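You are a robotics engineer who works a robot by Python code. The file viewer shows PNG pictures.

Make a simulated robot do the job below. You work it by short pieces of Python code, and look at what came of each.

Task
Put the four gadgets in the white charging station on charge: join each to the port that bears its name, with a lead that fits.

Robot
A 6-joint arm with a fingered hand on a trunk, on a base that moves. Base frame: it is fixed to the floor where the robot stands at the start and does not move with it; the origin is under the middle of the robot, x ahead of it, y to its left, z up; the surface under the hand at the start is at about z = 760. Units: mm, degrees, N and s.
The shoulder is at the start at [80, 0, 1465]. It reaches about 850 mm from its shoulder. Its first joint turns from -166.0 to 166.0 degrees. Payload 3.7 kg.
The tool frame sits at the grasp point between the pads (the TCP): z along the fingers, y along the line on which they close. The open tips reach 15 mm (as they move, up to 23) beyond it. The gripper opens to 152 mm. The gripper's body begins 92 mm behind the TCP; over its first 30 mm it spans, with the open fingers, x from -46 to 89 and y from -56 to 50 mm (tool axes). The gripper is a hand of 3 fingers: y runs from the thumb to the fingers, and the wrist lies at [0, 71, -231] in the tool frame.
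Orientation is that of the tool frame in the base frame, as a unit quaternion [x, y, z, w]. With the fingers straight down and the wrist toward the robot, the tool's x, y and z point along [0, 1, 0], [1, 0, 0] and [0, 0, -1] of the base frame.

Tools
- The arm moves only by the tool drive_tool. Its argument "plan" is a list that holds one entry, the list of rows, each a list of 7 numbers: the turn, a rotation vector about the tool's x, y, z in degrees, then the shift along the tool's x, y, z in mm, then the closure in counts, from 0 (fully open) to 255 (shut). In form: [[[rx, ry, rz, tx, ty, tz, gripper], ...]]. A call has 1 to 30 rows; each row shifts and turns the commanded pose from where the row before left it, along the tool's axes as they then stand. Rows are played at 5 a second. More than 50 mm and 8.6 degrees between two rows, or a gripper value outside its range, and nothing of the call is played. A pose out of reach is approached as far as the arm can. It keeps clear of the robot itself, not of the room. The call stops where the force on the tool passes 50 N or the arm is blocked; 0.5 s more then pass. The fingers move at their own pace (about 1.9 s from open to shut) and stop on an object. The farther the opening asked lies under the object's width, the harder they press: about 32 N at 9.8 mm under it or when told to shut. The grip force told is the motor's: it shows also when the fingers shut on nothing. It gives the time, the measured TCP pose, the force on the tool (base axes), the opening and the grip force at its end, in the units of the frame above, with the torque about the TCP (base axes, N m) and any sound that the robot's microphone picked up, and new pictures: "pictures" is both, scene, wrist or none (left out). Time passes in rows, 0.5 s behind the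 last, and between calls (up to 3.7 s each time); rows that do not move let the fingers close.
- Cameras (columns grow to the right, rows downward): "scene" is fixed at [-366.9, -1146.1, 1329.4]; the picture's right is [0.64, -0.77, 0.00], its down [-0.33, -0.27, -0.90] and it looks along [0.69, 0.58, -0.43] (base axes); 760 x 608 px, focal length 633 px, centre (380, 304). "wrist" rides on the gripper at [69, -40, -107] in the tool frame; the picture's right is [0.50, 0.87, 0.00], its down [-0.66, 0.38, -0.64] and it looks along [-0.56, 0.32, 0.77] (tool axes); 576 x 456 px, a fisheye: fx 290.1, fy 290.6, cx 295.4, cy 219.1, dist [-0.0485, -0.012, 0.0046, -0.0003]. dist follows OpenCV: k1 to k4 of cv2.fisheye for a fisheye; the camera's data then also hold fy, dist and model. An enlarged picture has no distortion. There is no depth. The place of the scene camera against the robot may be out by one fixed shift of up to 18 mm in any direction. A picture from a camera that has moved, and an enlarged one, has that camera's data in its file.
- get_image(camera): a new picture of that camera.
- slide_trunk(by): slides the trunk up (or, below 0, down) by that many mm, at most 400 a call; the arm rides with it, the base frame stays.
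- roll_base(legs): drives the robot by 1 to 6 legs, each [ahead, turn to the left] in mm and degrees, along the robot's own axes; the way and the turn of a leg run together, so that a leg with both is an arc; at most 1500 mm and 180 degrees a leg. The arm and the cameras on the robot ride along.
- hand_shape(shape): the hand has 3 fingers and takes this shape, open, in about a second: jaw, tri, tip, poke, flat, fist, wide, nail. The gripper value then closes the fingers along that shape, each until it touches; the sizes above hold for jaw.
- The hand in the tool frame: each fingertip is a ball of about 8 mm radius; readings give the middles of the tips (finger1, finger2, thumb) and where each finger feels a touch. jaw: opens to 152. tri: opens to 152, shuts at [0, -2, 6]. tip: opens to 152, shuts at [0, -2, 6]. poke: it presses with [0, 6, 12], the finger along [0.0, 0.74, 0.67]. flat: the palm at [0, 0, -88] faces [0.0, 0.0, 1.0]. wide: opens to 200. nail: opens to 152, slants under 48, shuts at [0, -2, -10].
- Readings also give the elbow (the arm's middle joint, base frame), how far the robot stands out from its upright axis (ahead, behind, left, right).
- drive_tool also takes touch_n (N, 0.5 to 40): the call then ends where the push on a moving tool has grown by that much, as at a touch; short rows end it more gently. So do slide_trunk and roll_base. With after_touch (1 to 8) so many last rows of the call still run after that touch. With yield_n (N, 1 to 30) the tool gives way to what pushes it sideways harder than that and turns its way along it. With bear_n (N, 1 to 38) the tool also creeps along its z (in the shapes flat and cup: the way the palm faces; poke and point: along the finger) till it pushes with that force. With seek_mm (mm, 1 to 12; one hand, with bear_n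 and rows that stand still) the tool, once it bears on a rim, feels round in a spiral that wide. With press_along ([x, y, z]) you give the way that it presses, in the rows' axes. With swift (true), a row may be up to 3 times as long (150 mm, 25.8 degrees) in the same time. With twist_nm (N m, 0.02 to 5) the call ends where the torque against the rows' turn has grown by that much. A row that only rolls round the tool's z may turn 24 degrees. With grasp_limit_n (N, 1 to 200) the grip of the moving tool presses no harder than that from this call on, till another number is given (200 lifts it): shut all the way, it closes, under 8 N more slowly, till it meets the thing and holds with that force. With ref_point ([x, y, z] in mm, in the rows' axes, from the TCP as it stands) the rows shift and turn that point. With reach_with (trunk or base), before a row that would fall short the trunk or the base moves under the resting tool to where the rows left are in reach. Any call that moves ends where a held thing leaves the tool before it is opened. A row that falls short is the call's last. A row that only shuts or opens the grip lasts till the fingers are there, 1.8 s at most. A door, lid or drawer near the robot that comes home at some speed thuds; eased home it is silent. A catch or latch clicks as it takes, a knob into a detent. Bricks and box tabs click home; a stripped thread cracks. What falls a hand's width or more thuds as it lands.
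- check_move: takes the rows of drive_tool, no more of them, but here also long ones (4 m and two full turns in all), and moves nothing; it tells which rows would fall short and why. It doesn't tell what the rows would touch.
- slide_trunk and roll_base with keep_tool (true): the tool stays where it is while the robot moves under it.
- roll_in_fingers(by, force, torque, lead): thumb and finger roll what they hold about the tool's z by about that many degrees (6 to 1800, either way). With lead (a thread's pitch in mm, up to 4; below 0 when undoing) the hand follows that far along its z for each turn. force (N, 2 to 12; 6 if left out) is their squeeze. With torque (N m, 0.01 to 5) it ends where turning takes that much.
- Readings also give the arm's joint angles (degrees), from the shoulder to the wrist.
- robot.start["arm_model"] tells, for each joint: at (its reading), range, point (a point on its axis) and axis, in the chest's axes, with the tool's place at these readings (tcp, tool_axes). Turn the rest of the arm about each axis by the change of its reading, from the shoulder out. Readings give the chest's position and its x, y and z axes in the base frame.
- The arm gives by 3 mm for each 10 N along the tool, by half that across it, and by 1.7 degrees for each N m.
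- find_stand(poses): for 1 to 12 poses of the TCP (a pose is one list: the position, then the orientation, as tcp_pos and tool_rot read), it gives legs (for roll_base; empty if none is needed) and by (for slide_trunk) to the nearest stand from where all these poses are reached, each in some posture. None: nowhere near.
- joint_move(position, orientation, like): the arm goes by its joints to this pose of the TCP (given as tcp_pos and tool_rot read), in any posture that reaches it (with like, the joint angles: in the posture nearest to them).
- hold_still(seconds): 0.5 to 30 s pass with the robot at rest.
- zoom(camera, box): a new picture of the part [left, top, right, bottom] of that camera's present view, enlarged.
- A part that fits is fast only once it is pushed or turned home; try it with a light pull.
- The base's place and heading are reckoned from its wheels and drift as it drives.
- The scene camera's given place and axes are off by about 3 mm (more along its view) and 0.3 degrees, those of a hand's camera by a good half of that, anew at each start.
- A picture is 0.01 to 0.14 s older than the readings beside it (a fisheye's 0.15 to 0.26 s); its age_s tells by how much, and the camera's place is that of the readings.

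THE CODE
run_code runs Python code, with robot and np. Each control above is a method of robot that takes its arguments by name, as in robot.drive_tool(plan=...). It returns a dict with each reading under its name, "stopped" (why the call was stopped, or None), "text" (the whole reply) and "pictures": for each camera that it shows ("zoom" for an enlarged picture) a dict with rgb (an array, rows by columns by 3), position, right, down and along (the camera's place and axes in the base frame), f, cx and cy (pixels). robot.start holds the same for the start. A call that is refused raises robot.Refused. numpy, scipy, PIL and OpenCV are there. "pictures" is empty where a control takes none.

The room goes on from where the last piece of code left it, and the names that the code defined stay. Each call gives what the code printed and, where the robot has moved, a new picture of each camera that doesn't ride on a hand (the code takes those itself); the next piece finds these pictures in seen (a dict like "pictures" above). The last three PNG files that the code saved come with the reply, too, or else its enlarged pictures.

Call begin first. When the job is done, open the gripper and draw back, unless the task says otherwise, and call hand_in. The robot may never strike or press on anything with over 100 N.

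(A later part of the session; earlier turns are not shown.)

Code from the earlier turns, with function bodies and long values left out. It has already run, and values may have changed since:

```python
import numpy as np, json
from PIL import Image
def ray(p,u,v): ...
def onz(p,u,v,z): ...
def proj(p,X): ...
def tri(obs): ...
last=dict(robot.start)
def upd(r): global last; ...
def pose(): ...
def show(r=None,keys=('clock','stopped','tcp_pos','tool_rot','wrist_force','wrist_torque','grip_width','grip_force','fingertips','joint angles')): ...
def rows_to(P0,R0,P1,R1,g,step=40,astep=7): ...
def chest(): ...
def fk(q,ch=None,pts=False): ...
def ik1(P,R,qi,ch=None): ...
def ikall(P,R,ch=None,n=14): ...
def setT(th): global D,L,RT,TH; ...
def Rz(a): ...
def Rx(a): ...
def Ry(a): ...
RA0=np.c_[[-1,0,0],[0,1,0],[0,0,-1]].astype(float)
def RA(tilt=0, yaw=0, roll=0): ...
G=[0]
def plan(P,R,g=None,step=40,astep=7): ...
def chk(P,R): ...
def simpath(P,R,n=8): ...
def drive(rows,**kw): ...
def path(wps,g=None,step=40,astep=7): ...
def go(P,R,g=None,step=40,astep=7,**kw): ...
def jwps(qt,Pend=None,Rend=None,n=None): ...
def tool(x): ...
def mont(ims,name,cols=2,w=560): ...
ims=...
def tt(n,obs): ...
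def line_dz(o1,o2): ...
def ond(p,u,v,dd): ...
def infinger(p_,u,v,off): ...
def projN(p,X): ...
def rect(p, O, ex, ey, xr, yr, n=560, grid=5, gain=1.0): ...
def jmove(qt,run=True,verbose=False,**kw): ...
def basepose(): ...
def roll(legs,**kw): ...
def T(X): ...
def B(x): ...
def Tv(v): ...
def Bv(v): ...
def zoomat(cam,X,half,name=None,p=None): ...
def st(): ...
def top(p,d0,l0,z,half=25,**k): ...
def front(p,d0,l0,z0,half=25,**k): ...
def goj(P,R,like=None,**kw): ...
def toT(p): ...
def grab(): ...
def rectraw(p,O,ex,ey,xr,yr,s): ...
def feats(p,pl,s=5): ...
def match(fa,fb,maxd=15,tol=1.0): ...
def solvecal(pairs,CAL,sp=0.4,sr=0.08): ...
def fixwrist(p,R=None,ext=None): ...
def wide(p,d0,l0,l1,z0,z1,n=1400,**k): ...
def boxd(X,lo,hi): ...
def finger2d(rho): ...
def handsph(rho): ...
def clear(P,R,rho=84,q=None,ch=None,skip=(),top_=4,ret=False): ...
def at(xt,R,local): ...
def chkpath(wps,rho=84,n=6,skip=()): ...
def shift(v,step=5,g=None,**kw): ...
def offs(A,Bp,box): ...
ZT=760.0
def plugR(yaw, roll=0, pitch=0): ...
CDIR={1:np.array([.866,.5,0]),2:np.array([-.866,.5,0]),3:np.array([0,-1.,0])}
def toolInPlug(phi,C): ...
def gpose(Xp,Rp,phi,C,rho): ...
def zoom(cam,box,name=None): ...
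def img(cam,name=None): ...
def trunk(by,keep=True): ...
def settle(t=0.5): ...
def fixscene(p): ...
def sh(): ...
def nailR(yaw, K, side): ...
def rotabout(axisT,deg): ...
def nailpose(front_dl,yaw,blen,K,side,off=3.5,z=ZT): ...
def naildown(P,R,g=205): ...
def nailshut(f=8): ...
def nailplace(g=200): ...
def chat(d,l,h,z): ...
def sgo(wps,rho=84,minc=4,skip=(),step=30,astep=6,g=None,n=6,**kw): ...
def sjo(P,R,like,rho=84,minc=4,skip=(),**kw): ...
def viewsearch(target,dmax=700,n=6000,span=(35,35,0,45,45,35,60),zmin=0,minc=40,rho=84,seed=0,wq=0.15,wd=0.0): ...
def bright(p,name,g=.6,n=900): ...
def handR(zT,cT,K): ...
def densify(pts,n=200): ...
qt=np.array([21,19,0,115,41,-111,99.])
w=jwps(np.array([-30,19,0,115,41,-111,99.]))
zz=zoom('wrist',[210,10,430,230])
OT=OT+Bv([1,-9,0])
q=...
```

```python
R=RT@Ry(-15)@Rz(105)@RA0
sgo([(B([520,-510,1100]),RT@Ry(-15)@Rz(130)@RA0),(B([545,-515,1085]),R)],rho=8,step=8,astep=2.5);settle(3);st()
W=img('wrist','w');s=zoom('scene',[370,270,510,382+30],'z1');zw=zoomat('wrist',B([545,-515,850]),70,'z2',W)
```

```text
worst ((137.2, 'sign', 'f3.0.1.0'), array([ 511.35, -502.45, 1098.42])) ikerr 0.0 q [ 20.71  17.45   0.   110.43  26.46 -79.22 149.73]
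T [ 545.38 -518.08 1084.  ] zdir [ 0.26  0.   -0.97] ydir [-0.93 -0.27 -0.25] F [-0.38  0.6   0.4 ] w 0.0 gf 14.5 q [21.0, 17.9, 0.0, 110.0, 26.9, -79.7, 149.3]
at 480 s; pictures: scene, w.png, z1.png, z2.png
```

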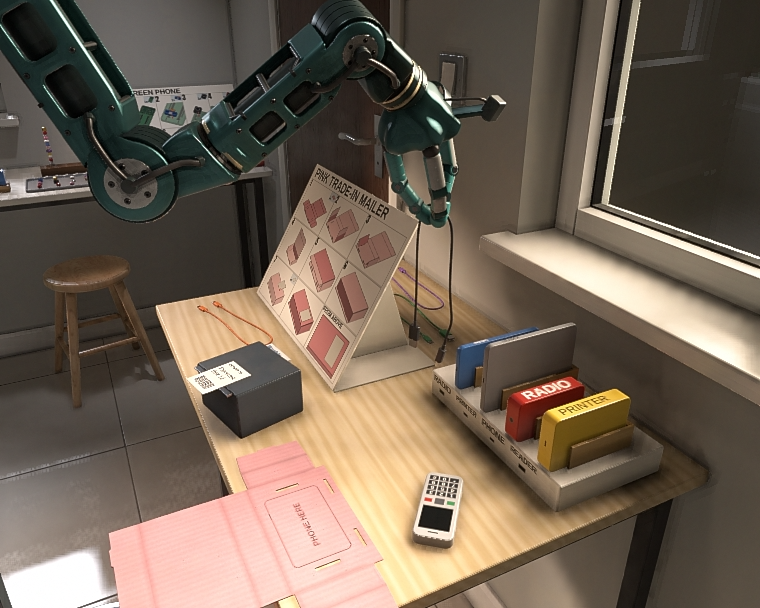

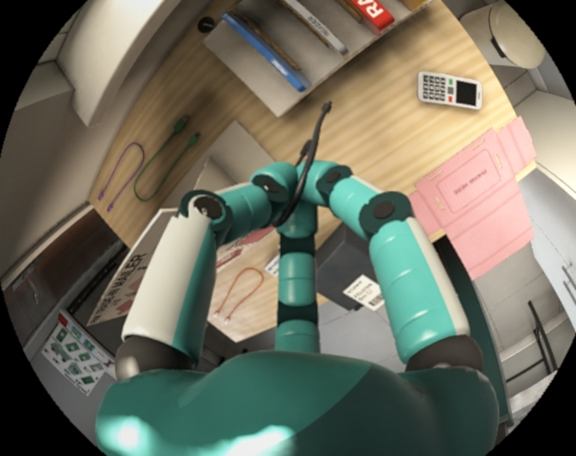

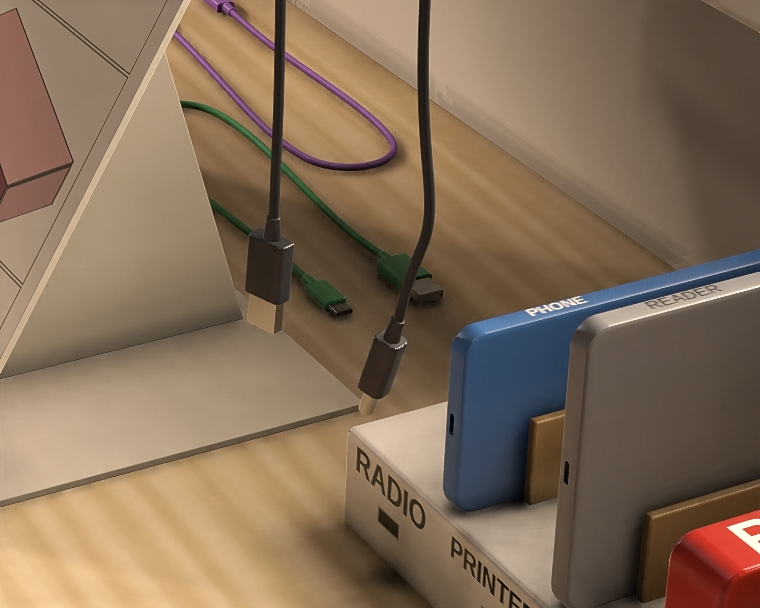

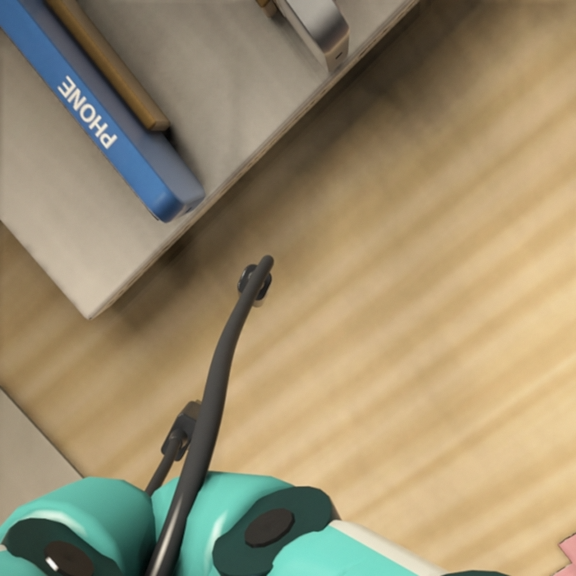

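```python
Ya=tt('A rear',[(s,272,240),(zw,180,436)]);Yb=tt('barrel rear',[(s,392,342),(zw,253,282)]);Yt=tt('barrel tip',[(s,366,413),(zw,260,303)]);Yat=tt('A tip',[(s,265,331),(zw,190,412)])
print(T(onz(W,272,266,780)))
```

```text
A rear [ 542.07 -482.38  903.52] [1.07, 1.07]
barrel rear [ 561.65 -528.34  881.98] [0.64, 0.64]
barrel tip [ 554.64 -522.58  853.7 ] [0.83, 0.83]
A tip [ 542.01 -479.9   866.77] [1.34, 1.34]
[ 402.93 -239.12  780.  ]
at 480 s; pictures: none, as the robot has not moved
```

```python
P,R=pose()
shift([60,-14,0],step=5);settle(2);shift([0,0,-62],step=4,touch_n=3);settle(1);st()
s1=zoom('scene',[370,290,510,402+30])
t0=T(last['tcp_pos']);wps=[]
for th in range(5,46,5):
    a=np.radians(th);wps.append((B([t0[0]-212*np.sin(a),t0[1],t0[2]-212*(1-np.cos(a))-th*.05]),R))
sgo(wps,rho=8,n=1,step=8);settle(1);st()
s2=zoom('scene',[370,290,510,402+30]);mont([s1,s2],'m',w=700)
```

```text
T [ 603.47 -530.53 1022.9 ] zdir [ 0.26  0.   -0.97] ydir [-0.93 -0.27 -0.25] F [ 0.21 -0.23  0.1 ] w 0.0 gf 15.1 q [19.9, 23.5, 0.0, 86.5, 28.9, -63.3, 141.4]
worst ((103.2, 'gREADER', 'f1.0.0.0'), array([ 584.99, -530.53, 1021.84])) ikerr 0.0 q [ 30.16  -1.34   0.   106.37  37.37 -64.59 129.23]
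T [ 454.91 -530.23  958.  ] zdir [ 0.26  0.   -0.97] ydir [-0.93 -0.27 -0.25] F [-0.41 -0.07  0.8 ] w 0.0 gf 14.9 q [30.0, -1.2, 0.0, 106.4, 37.2, -64.6, 129.5]
at 497 s; pictures: scene, m.png
```

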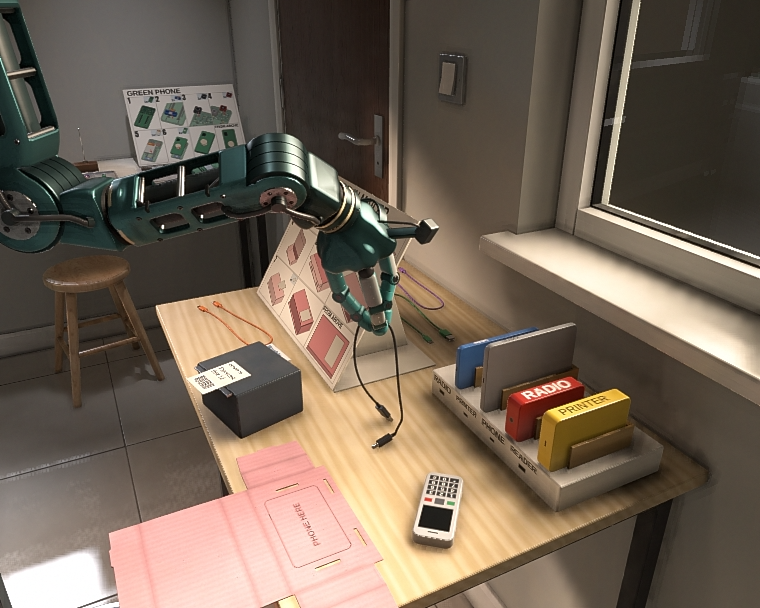

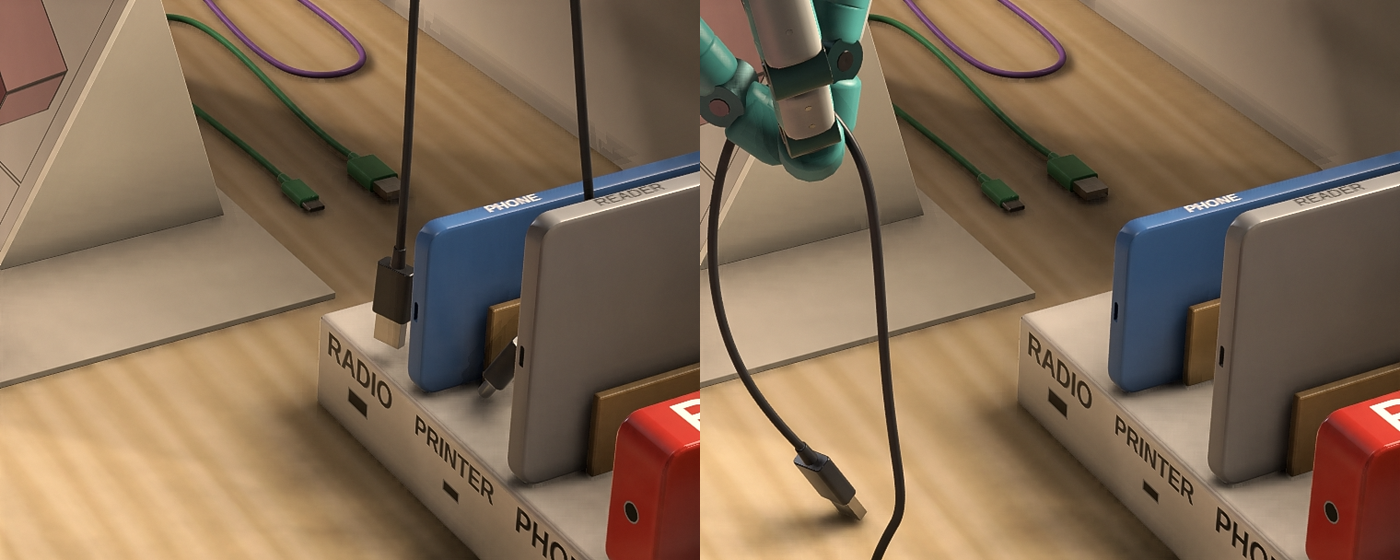

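```python
R2=RT@Ry(-5)@Rz(108)@RA0
sgo([(B([370,-545,920]),R),(B([330,-545,850]),R2),(B([335,-540,795]),R2)],rho=8,step=8);settle(1);st()
s1=zoom('scene',[270,350,470,510],'z1');W=img('wrist','w')
```

```text
worst ((17.0, 'mailer', 'f2.0.0.0'), array([ 335., -540.,  795.])) ikerr 0.0 q [ 42.93  -7.4    0.    80.34  46.59 -56.51  97.46]
T [ 332.77 -541.59  795.  ] zdir [ 0.09 -0.   -1.  ] ydir [-0.95 -0.3  -0.08] F [ 0.41  0.07 -0.9 ] w 0.0 gf 14.9 q [43.0, -7.5, 0.0, 80.7, 46.4, -56.6, 97.9]
at 505 s; pictures: scene, z1.png, w.png
```

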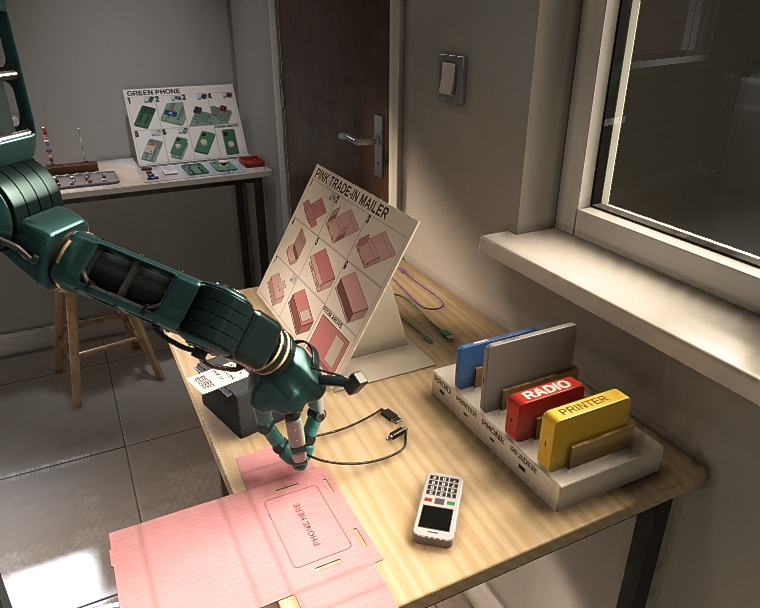

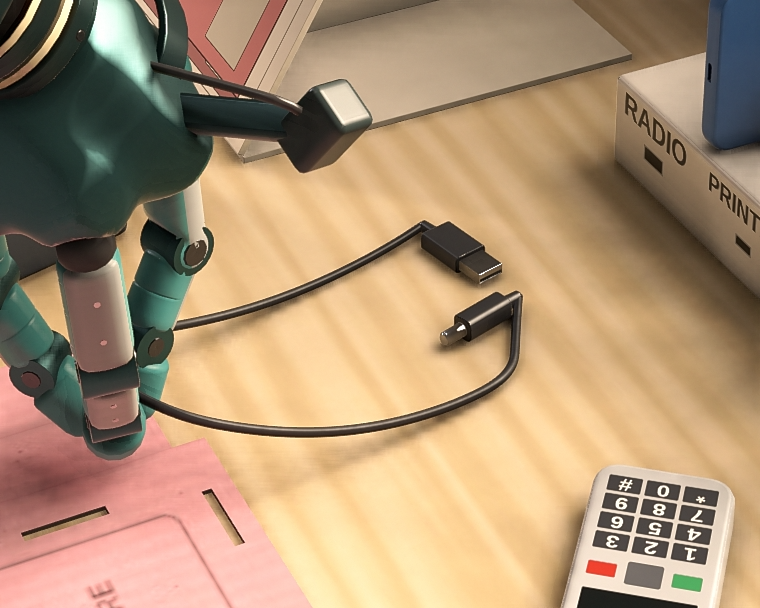

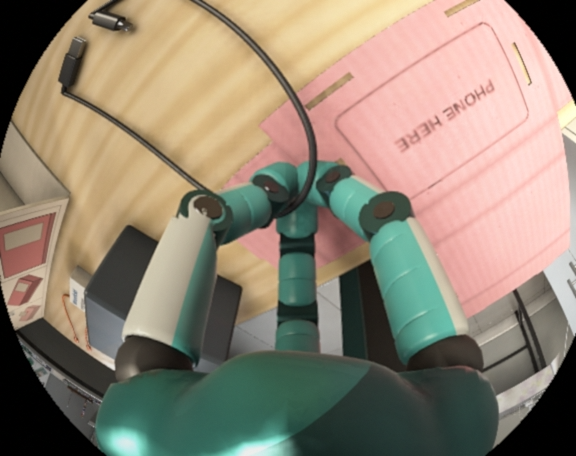

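```python
sA=zoom('scene',[372,398,422,448]);wA=zoom('wrist',[50,0,140,100])
sgo([(B([420,-540,920]),R2),(B([500,-535,1030]),R)],rho=8,step=8);settle(2)
s2=zoom('scene',[330,290,490,450]);mont([sA,wA,s2],'m',w=600)
```

```text
worst ((37.8, 'mailer', 'f2.0.0.0'), array([ 347.31, -541.33,  815.83])) ikerr 0.0 q [ 26.8    8.63   0.   110.21  32.15 -74.19 140.39]
at 516 s; pictures: scene, m.png
```

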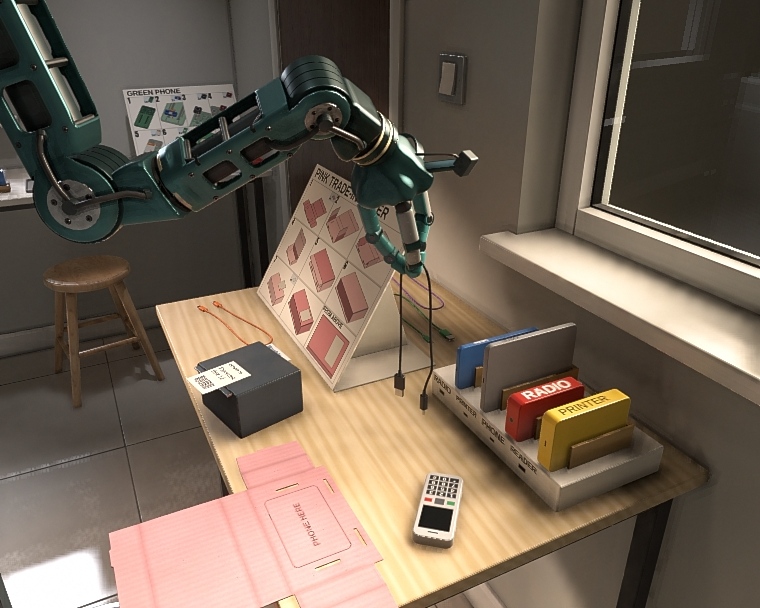

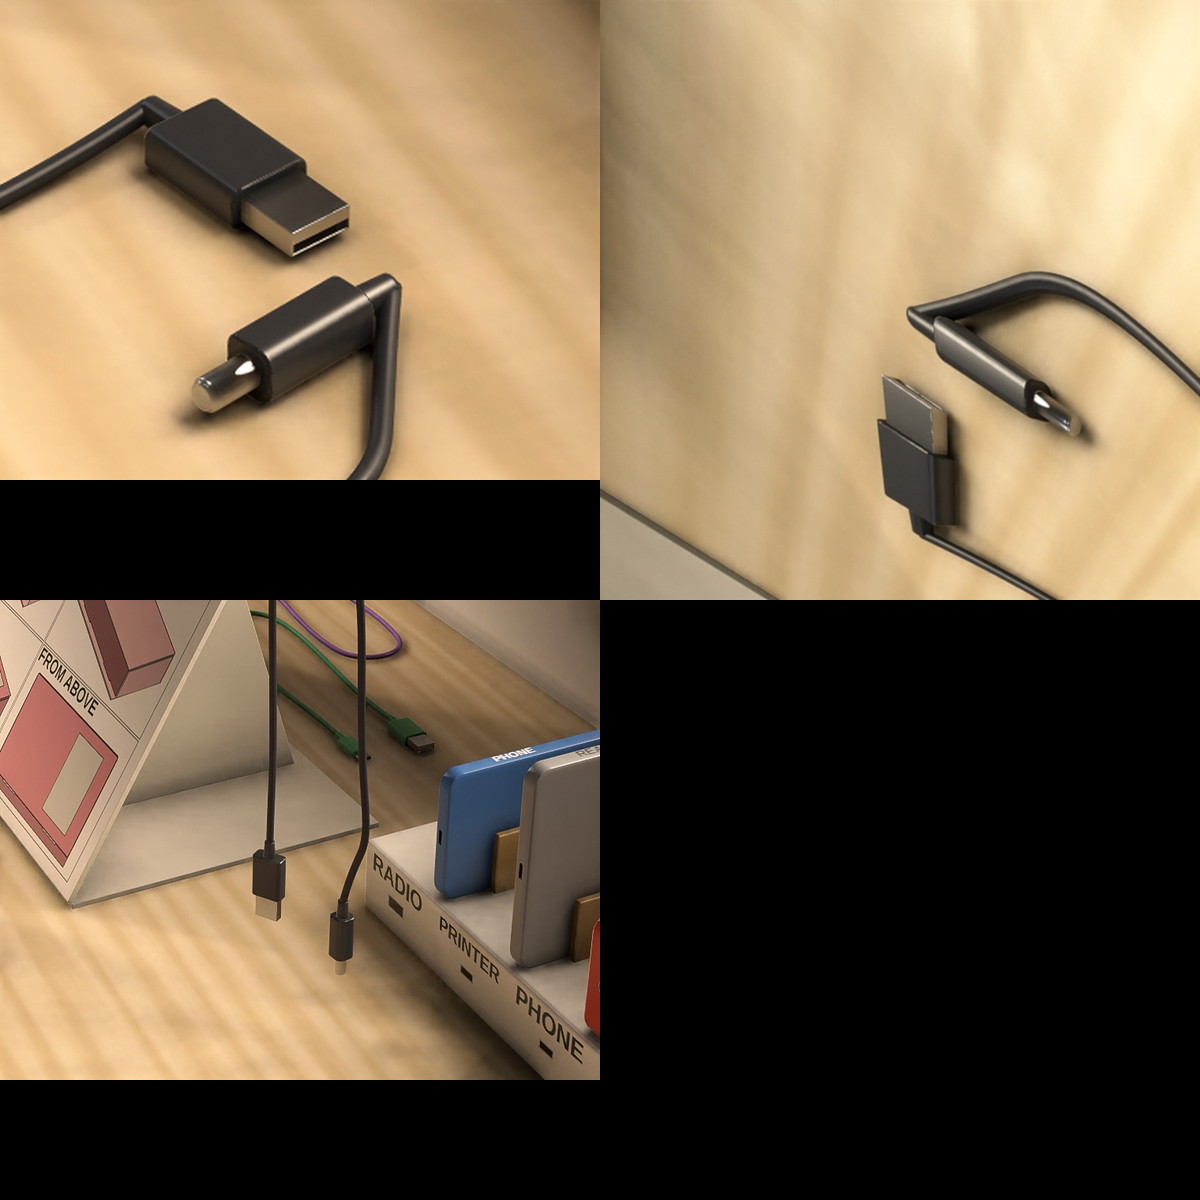

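```python
for n,uv,off in [('base',(85,50),0),('mid',(58,272),9),('midrim',(15,272),9),('dist',(199,372),9),('distrim',(199,405),9),('dors1',(245,413),3),('dors2',(315,413),3),('end',(355,365),0),('pad',(290,311),-3)]:
    print(n,np.array(infinger(ims[0],uv[0],uv[1],off)))
```

```text
base [ 42.5  -89.35]
mid [ 60.75 -46.57]
midrim [ 69.4  -48.38]
dist [ 39.59 -17.9 ]
distrim [ 42.   -10.21]
dors1 [35.13 -2.97]
dors2 [20.68  0.01]
end [10.04 -7.92]
pad [ 20.55 -21.61]
at 516 s; pictures: none, as the robot has not moved
```

```python
g1=zoom('scene',[438,326,464,347]);p1=zoom('scene',[430,380,456,401]);p2=zoom('scene',[508,458,534,479])
a=Image.fromarray(sA['rgb']).crop((290,200,490,360))
br=lambda p:Image.fromarray((255*(p['rgb']/255.)**.6).astype(np.uint8))
mont([br(g1),a,br(p1),br(p2)],'m',w=500)
sgo([(B([560,-520,1010]),R),(B([545,-520,992]),R),(B([470,-530,962]),R),(B([400,-540,915]),R2),(B([345,-545,850]),R2),(B([322,-545,795]),R2)],rho=8,step=8);settle(1)
s1=zoom('scene',[270,350,470,510],'z1')
```

```text
worst ((17.0, 'mailer', 'f2.0.0.0'), array([ 322., -545.,  795.])) ikerr 0.0 q [ 46.13  -8.34   0.    81.24  46.99 -58.7   94.95]
at 528 s; pictures: scene, m.png, z1.png
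```

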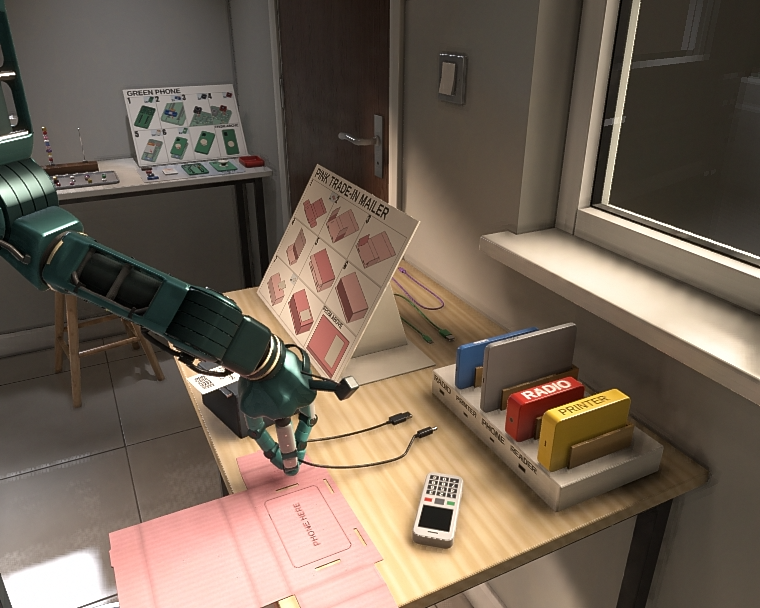

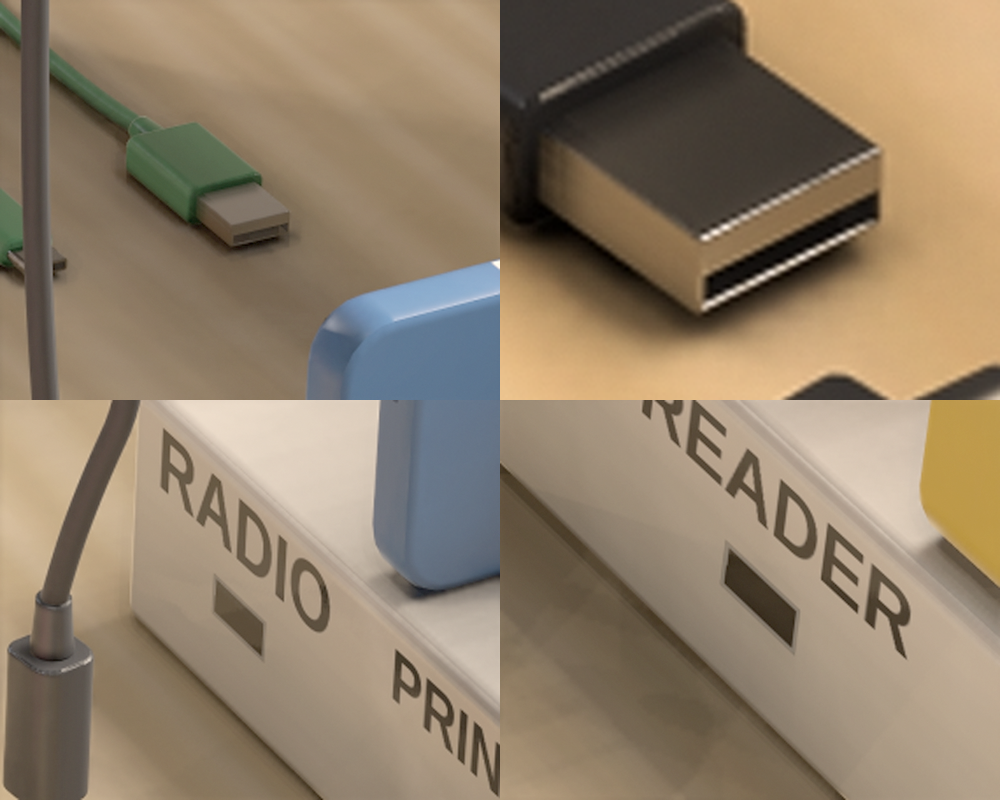

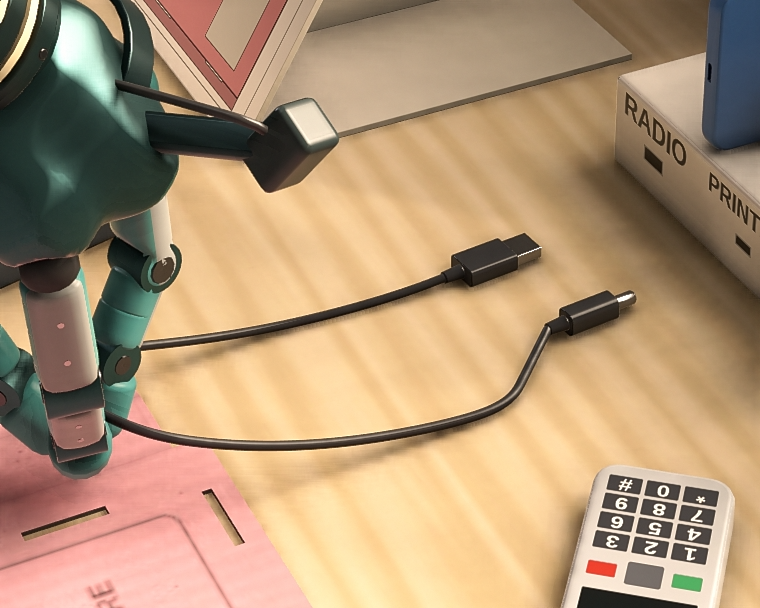

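```python
shift([0,0,-10],step=3,touch_n=2)
G[0]=195;drive([[0,0,0,0,0,0,195]]*4);settle(1);shift([0,0,90],step=10);settle()
s1=zoom('scene',[270,350,470,510],'z1');st()
for C in (1,2,3):
    P,R=gpose(B([500,-510,ZT+9]),plugR(0),20,C,16)
    for z in (1465,1350,1250):
        ch=chat(-3,-405,0,z)
        for q in ikall(P,R,ch,n=8): print(C,z,q,clear(P,R,25,q,ch,top_=3))
```

```text
T [ 319.66 -543.38  875.3 ] zdir [ 0.09  0.01 -1.  ] ydir [-0.95 -0.31 -0.08] F [ 1.19  0.53 -1.1 ] w 36.1 gf 0.1 q [46.2, -12.3, 0.0, 103.1, 41.3, -71.7, 108.9]
1 1350 [  23.5    21.22    0.     68.02   30.7  -104.35   34.09] [(-1.0, 'table', 'f3.0.0.0'), (39.3, 'sign', 'cam'), (42.3, 'gPHONE', 'f1.1.1.0')]
2 1465 [  6.55  26.06   0.    32.15 -38.82 -62.79 -40.68] [(-1.0, 'table', 'f3.0.0.0'), (42.3, 'gPHONE', 'f2.1.1.0'), (42.4, 'station', 'f2.0.1.0')]
2 1350 [  6.55  15.03   0.    77.51 -33.88 -90.76 -61.39] [(-1.0, 'table', 'f3.0.0.0'), (42.3, 'gPHONE', 'f2.1.1.0'), (42.4, 'station', 'f2.0.1.0')]
2 1250 [   6.56   16.69    0.     96.97  -35.92 -108.14  -73.6 ] [(-1.0, 'table', 'f3.0.0.0'), (36.4, 'label', 'upper'), (42.3, 'gPHONE', 'f2.1.1.0')]
3 1465 [ 20.36  10.52   0.    48.15  89.07 -17.56  80.47] [(-1.0, 'table', 'f1.0.0.0'), (42.3, 'gPHONE', 'f3.1.1.0'), (42.4, 'station', 'f3.0.1.0')]
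3 1465 [ 20.36  10.51   0.    48.18 -90.98  17.54 -99.48] [(-1.0, 'table', 'f1.0.0.0'), (42.3, 'gPHONE', 'f3.1.1.0'), (42.4, 'station', 'f3.0.1.0')]
3 1350 [ 20.37   1.     0.    88.    31.83 -34.88 142.5 ] [(-1.0, 'table', 'f1.0.0.0'), (42.3, 'gPHONE', 'f3.1.1.0'), (42.4, 'station', 'f3.0.1.0')]
3 1350 [  20.36    1.      0.     88.01 -148.18   34.87  -37.49] [(-1.0, 'table', 'f1.0.0.0'), (42.3, 'gPHONE', 'f3.1.1.0'), (42.4, 'station', 'f3.0.1.0')]
3 1250 [ 20.37   1.66   0.   109.08  21.77 -54.41 156.4 ] [(-1.0, 'table', 'f1.0.0.0'), (42.3, 'gPHONE', 'f3.1.1.0'), (42.4, 'station', 'f3.0.1.0')]
3 1250 [  20.37    1.65    0.    109.09 -158.23   54.39  -23.6 ] [(-1.0, 'table', 'f1.0.0.0'), (42.3, 'gPHONE', 'f3.1.1.0'), (42.4, 'station', 'f3.0.1.0')]
at 535 s; pictures: scene, z1.png
```

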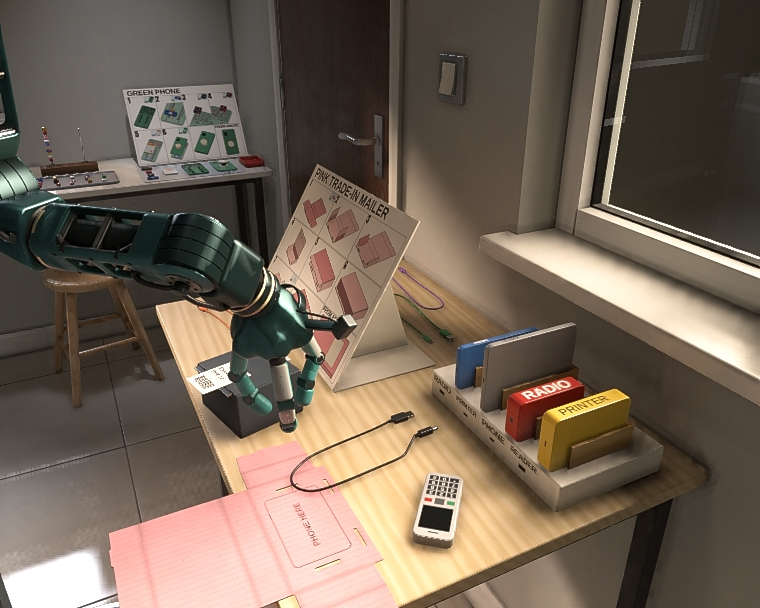

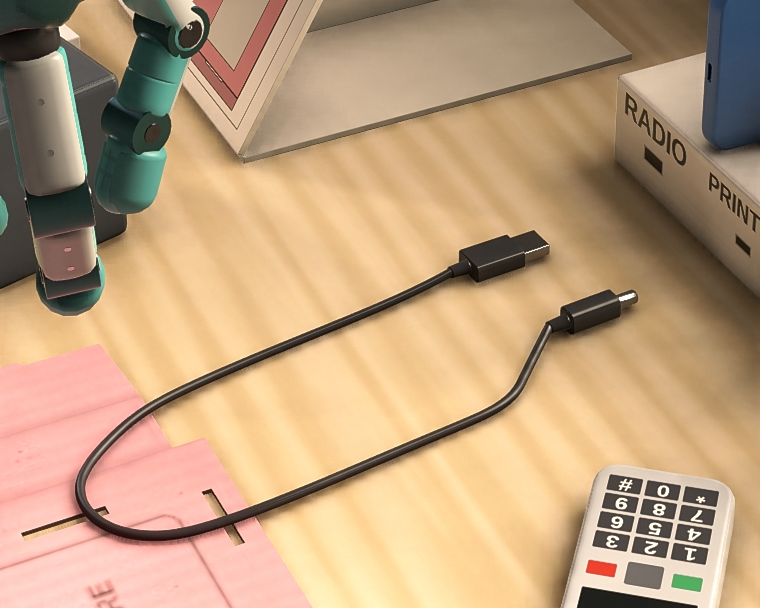

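```python
_f2d=finger2d
SHP=['tip']
def finger2d(rho):
    if SHP[0]=='nail' and rho<34:
        k=rho-18
        return np.array([[rho,-10],[38+k*.95,-19],[59+k*.45,-48-min(k,0)*-.2],[40,-92]])
    return _f2d(rho)
def shape(s):
    upd(robot.hand_shape(shape=s));SHP[0]=s;G[0]=0
sgo([(B([420,-530,920]),RT@Rz(140)@RA0),(B([520,-520,890]),RT@Rz(150)@RA0)],rho=26);G[0]=120;drive([[0,0,0,0,0,0,120]]*3);settle();st()
W=img('wrist','w');z=zoomat('wrist',B([505,-515,764]),40,None,W)
mont([z,top(z,505,-520,768,half=40)],'m',w=700)
```

```text
worst ((42.2, 'gREADER', 'f1.1.1.0'), array([ 520., -520.,  890.])) ikerr 0.0 q [ 23.53  27.     0.    56.75  40.29 -81.06  90.93]
T [ 520.37 -519.91  890.3 ] zdir [-0. -0. -1.] ydir [-0.5  -0.87  0.  ] F [-0.64 -0.28 -0.5 ] w 79.0 gf 0.1 q [23.2, 26.9, 0.0, 57.1, 40.0, -81.1, 91.3]
at 539 s; pictures: scene, w.png, m.png
```

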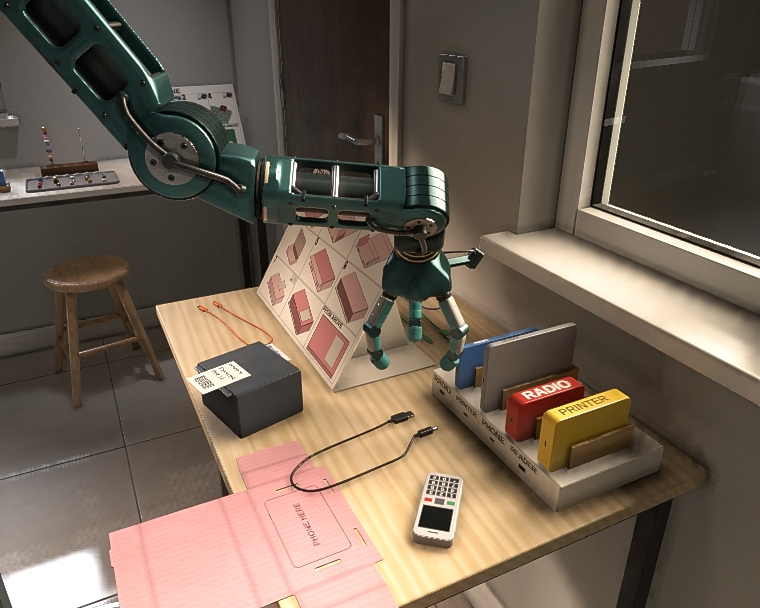

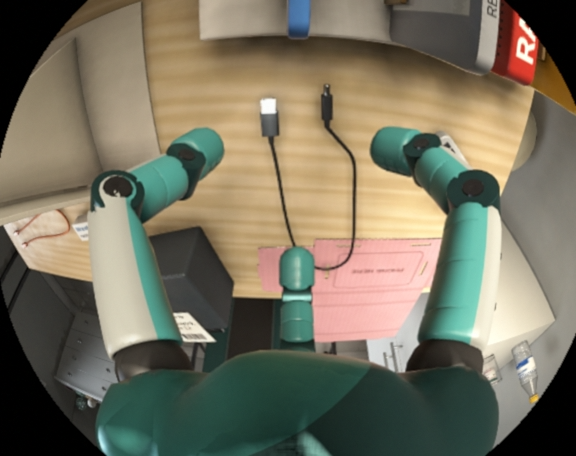

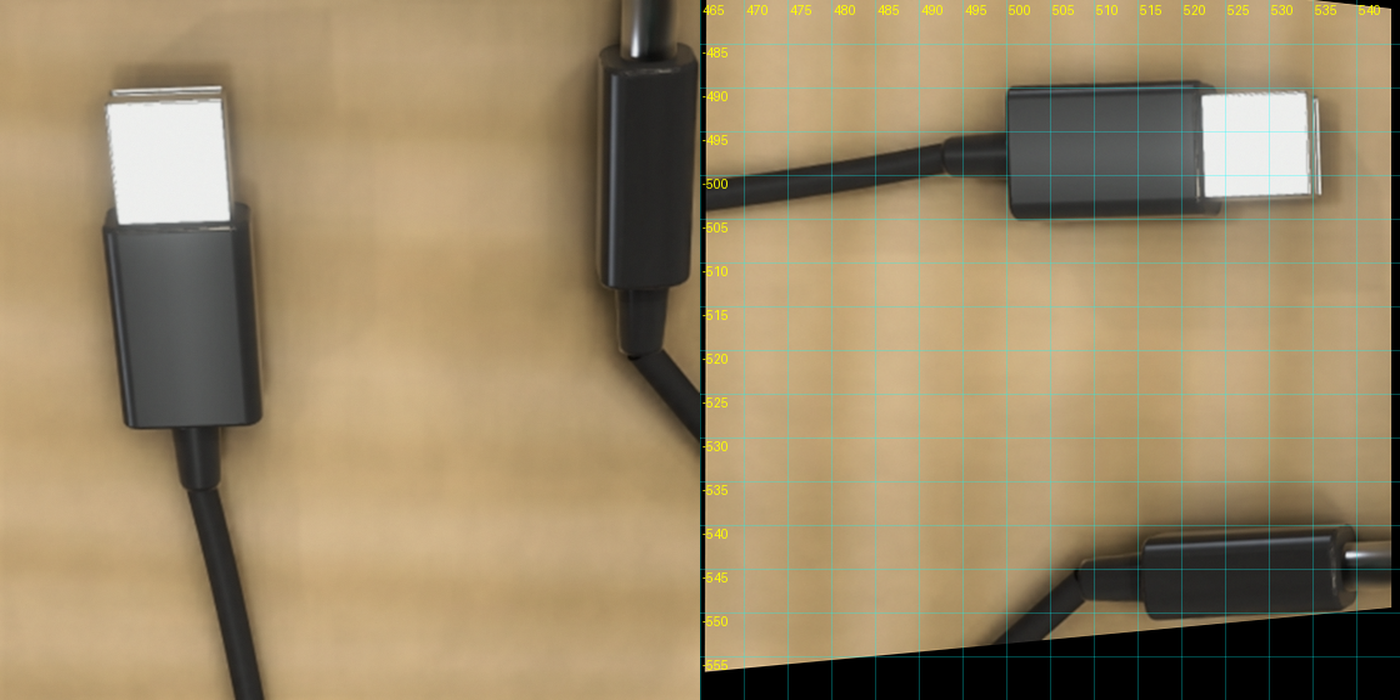

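```python
def gposeN(Xp,Rp,phi,C,rho):
    R=Rp@toolInPlug(phi,C);loc=-.5*rho*CDIR[C]+[0,0,-4.6]
    return Xp-R@loc,R
Rp=plugR(1.5);Xf=B([522,-496.7,ZT+4]);Xp=Xf+Rp@[-17,0,0.5]
Pg,Rg=gposeN(Xp,Rp,25,1,16.3)
sgo((B([480,-520,900]),RT@Rz(170)@RA0),rho=48)
shape('nail');G[0]=205;drive([[0,0,0,0,0,0,205]]*4)
trunk(-130)
sjo(Pg+[0,0,60],Rg,[23,21,0,75,31,-104,34],rho=23)
sgo((Pg+[0,0,14],Rg),rho=23);settle();st();print(T(Pg))
W=img('wrist');z=zoomat('wrist',Xp,70,None,W);s=zoomat('scene',Xp,50)
mont([W,z,s,top(z,512,-497,768,half=30)],'m')
```

```text
worst ((40.6, 'gREADER', 'f1.1.0.3'), array([ 513.64, -519.93,  891.92])) ikerr 0.0 q [ 25.4   24.19   0.    63.87  38.79 -98.31  76.86]
trunk None 1377.7
worst ((33.3, 'gPHONE', 'f1.1.0.7'), array([ 512.06, -504.87,  834.67])) ikerr 0.0 q [  22.66   17.93    0.     76.19   32.64 -104.91   33.73]
worst ((13.5, 'table', 'f3.0.0.0'), array([ 514.33, -496.9 ,  777.78])) ikerr 0.0 q [ 22.68  19.38   0.    63.8   31.59 -95.65  27.81]
T [ 512.29 -496.36  778.3 ] zdir [ 0.42  0.01 -0.91] ydir [ 0.48 -0.85  0.21] F [0.36 1.15 0.1 ] w 30.4 gf 0.0 q [22.5, 19.6, 0.0, 63.3, 31.5, -95.3, 27.9]
[ 514.33 -496.9   763.78]
at 550 s; pictures: scene, m.png
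```

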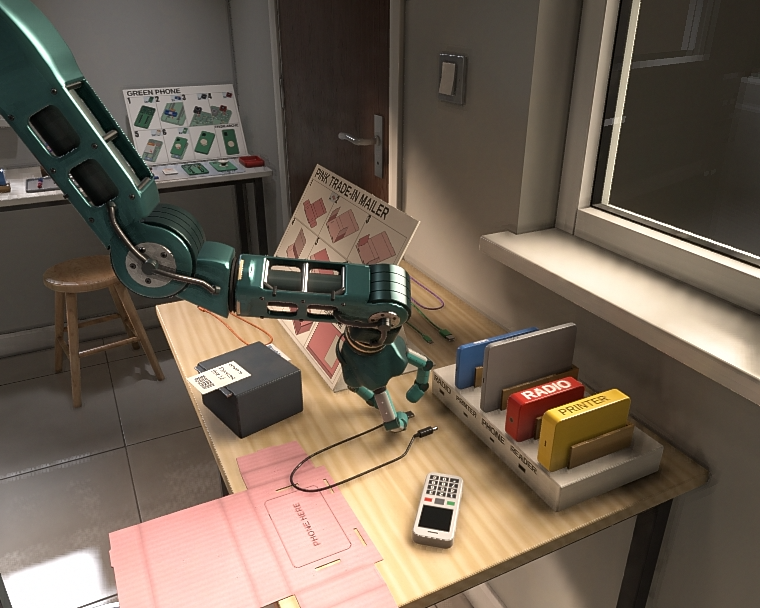

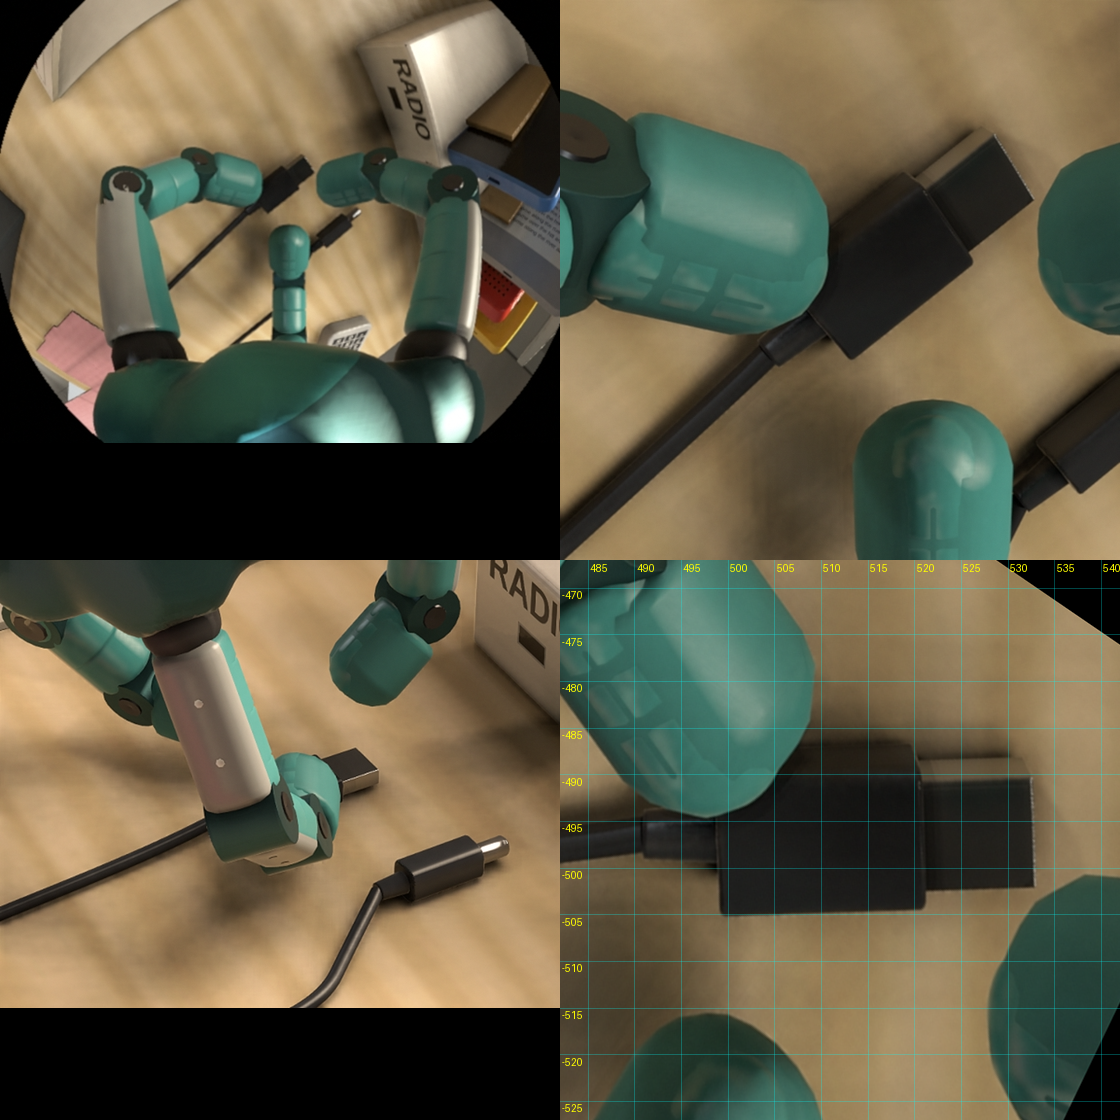

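```python
def tipsT():
    P,R=pose();return np.array([T(P+R@np.array(t)) for t in last['fingertips']])
def touchT():
    P,R=pose();return [None if t is None else T(P+R@np.array(t)) for t in (last.get('touch') or [])]
G[0]=210
shift([1,-0.6,0]);shift([0,0,-20],step=1.5,touch_n=2);settle();sh();print(tipsT(),touchT())
shift([0,0,-2],step=.5);settle();sh();print(tipsT(),touchT())
G[0]=255;drive([[0,0,0,0,0,0,255]]*4,grasp_limit_n=5);settle();sh();print(tipsT(),touchT())
z0=zoomat('wrist',tool([0,0,-2]),60);s0=zoomat('scene',Xp,40)
shift([0,0,15],step=3);settle();sh()
z1=zoomat('wrist',tool([0,0,-2]),60);s1=zoomat('scene',Xp+[0,0,12],40)
mont([z0,s0,z1,s1],'m')
```

```text
STOP: stopped in row 11: the force on the tool changed by as much as was asked; the commanded pose now lies on the row's line, as far along as the tool got []
T [ 515.66 -498.03  765.7 ] F [ 0.15 -0.16  0.73] w 26.5 gf 0.1 tips [[18.9, 11.8, -10.4], [-17.6, 10.7, -10.1], [0.2, -20.5, -9.6]] touch [None, [-23.8, 8.1, -1.9], None]
[[ 531.48 -498.33  784.53]
 [ 502.9  -516.42  770.74]
 [ 502.02 -480.51  770.09]] [None, array([ 500.34, -517.37,  760.5 ]), None]
T [ 515.42 -498.47  765.4 ] F [-0.54 -0.39  4.57] w 27.5 gf 0.1 tips [[18.9, 11.8, -10.4], [-18.8, 11.4, -9.7], [0.2, -20.5, -9.6]] touch [None, [-24.9, 8.0, -2.8], [-4.7, -25.5, -2.9]]
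[[ 531.32 -498.85  784.15]
 [ 502.18 -518.03  769.84]
 [ 501.87 -480.9   769.87]] [None, array([ 498.72, -518.23,  760.65]), array([ 498.5 , -479.11,  760.96])]
T [ 515.73 -498.44  763.7 ] F [ 1.02 -0.7   3.45] w 12.2 gf 5.0 tips [[3.7, 2.4, -12.9], [-14.1, 8.0, -9.5], [0.4, -18.3, -9.6]] touch [None, [-13.0, 1.6, -2.5], [-4.9, -13.1, -2.1]]
[[ 514.27 -498.74  777.25]
 [ 504.57 -512.67  768.78]
 [ 503.36 -482.67  768.72]] [None, array([ 505.37, -506.54,  761.51]), array([ 504.88, -489.76,  761.06])]
T [ 514.27 -497.12  777.5 ] F [ 0.21 -0.39 -0.36] w 12.3 gf 3.5 tips [[3.1, 3.5, -12.0], [-14.1, 8.0, -9.5], [0.4, -18.3, -9.6]] touch [None, [-12.3, 0.7, -3.4], [-4.8, -12.0, -3.2]]
at 559 s; pictures: scene, m.png
```

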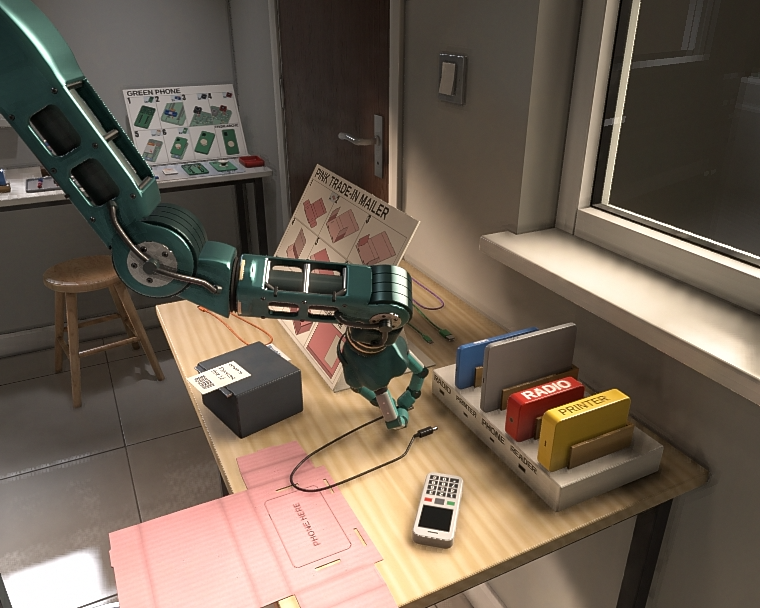

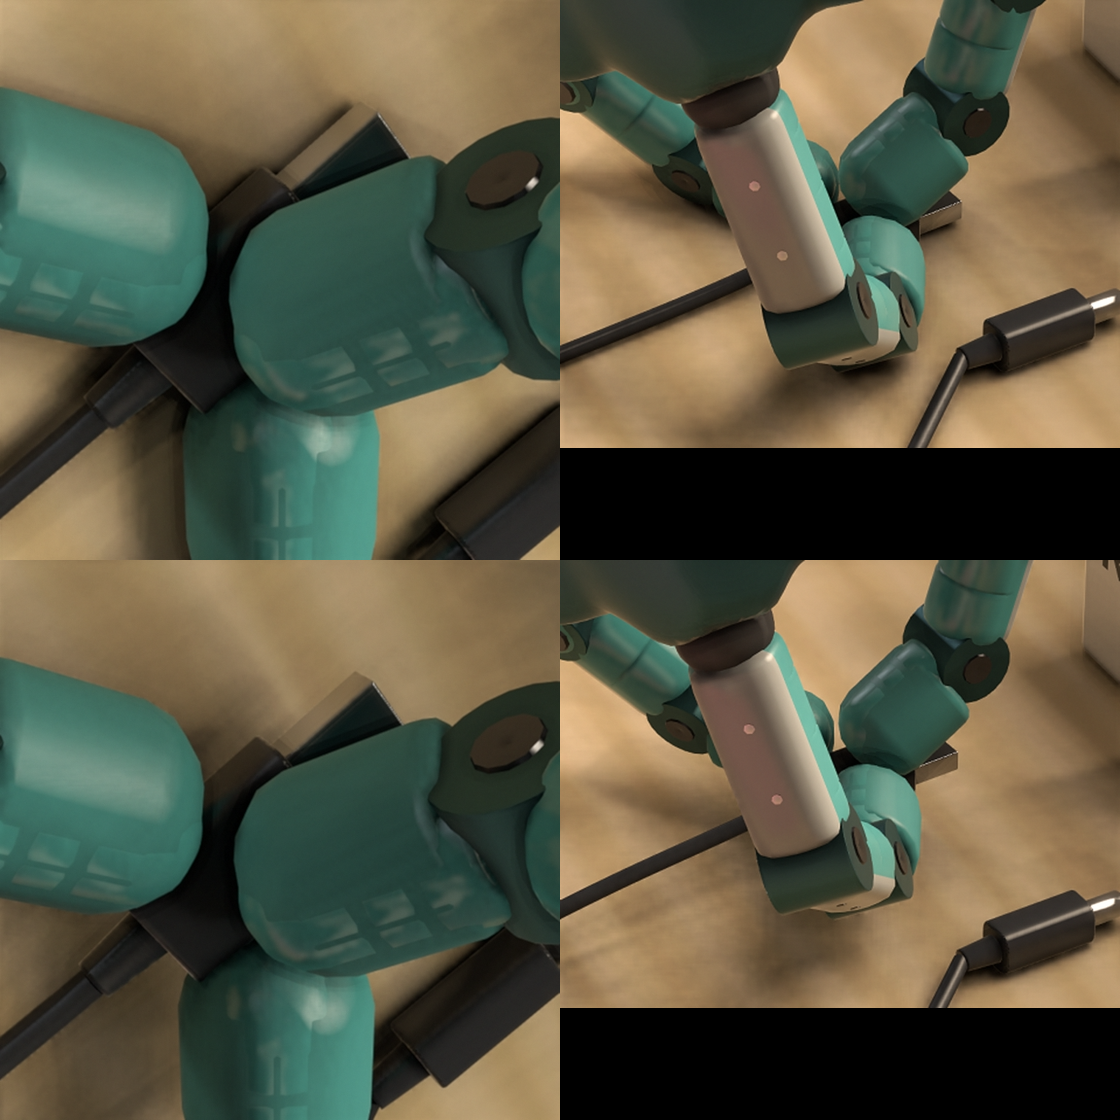

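```python
tch=np.array([t for t in last['touch'] if t is not None]);PIN=tch.mean(0);print('pinch',PIN,np.linalg.norm(tch[0]-tch[1]))
def hR(tilt,C=1,yaw=0,roll=0): return plugR(yaw,roll)@toolInPlug(tilt,C)
def pinT(): return T(tool(PIN))
trunk(90)
R=hR(-8);p_=np.radians(33);tipL=29.0
P=at([590-4-tipL*np.cos(p_)-1.2,-487,796+tipL*np.sin(p_)],R,PIN)
rho=[4,16.5,18]
P0=pose()[0]
wps=[(at([520,-490,825],hR(15),PIN),hR(15)),(P+[0,0,8]-D*10,R),(P,R)]
print(ik1(P,R,last['joint angles']),clear(P,R,rho))
sgo(wps,rho=rho,step=8,astep=3,touch_n=2);settle();sh();print(pinT())
z1=zoomat('wrist',tool([5,0,0]),60);s1=zoomat('scene',B([580,-487,805]),45)
mont([z1,s1],'m',w=700)
```

```text
pinch [-8.55 -5.65 -3.3 ] 14.750593208410297
trunk None 1447.1
(array([ 14.22,  47.16,   0.  ,  13.48,  25.69, -88.36,  40.57]), np.float64(83.63488314613244)) [(7.3, 'station', 'f1.0.0.7'), (11.5, 'div1', 'f1.1.0.7'), (13.5, 'gPHONE', 'palm'), (40.8, 'gREADER', 'palm')]
worst ((7.3, 'station', 'f1.0.0.7'), array([ 570.15, -487.62,  807.1 ])) ikerr 83.6 q [ 14.22  47.16   0.    13.48  25.69 -88.36  40.57]
Traceback (most recent call last):
  File "code95", line 11, in <module>
    sgo(wps,rho=rho,step=8,astep=3,touch_n=2);settle();sh();print(pinT())
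    ~~~^^^^^^^^^^^^^^^^^^^^^^^^^^^^^^^^^^^^^^
  File "code58", line 4, in sgo
    if c<minc or e>2: raise RuntimeError('path not ok')
                      ^^^^^^^^^^^^^^^^^^^^^^^^^^^^^^^^^
RuntimeError: path not ok
at 561 s; pictures: scene
```

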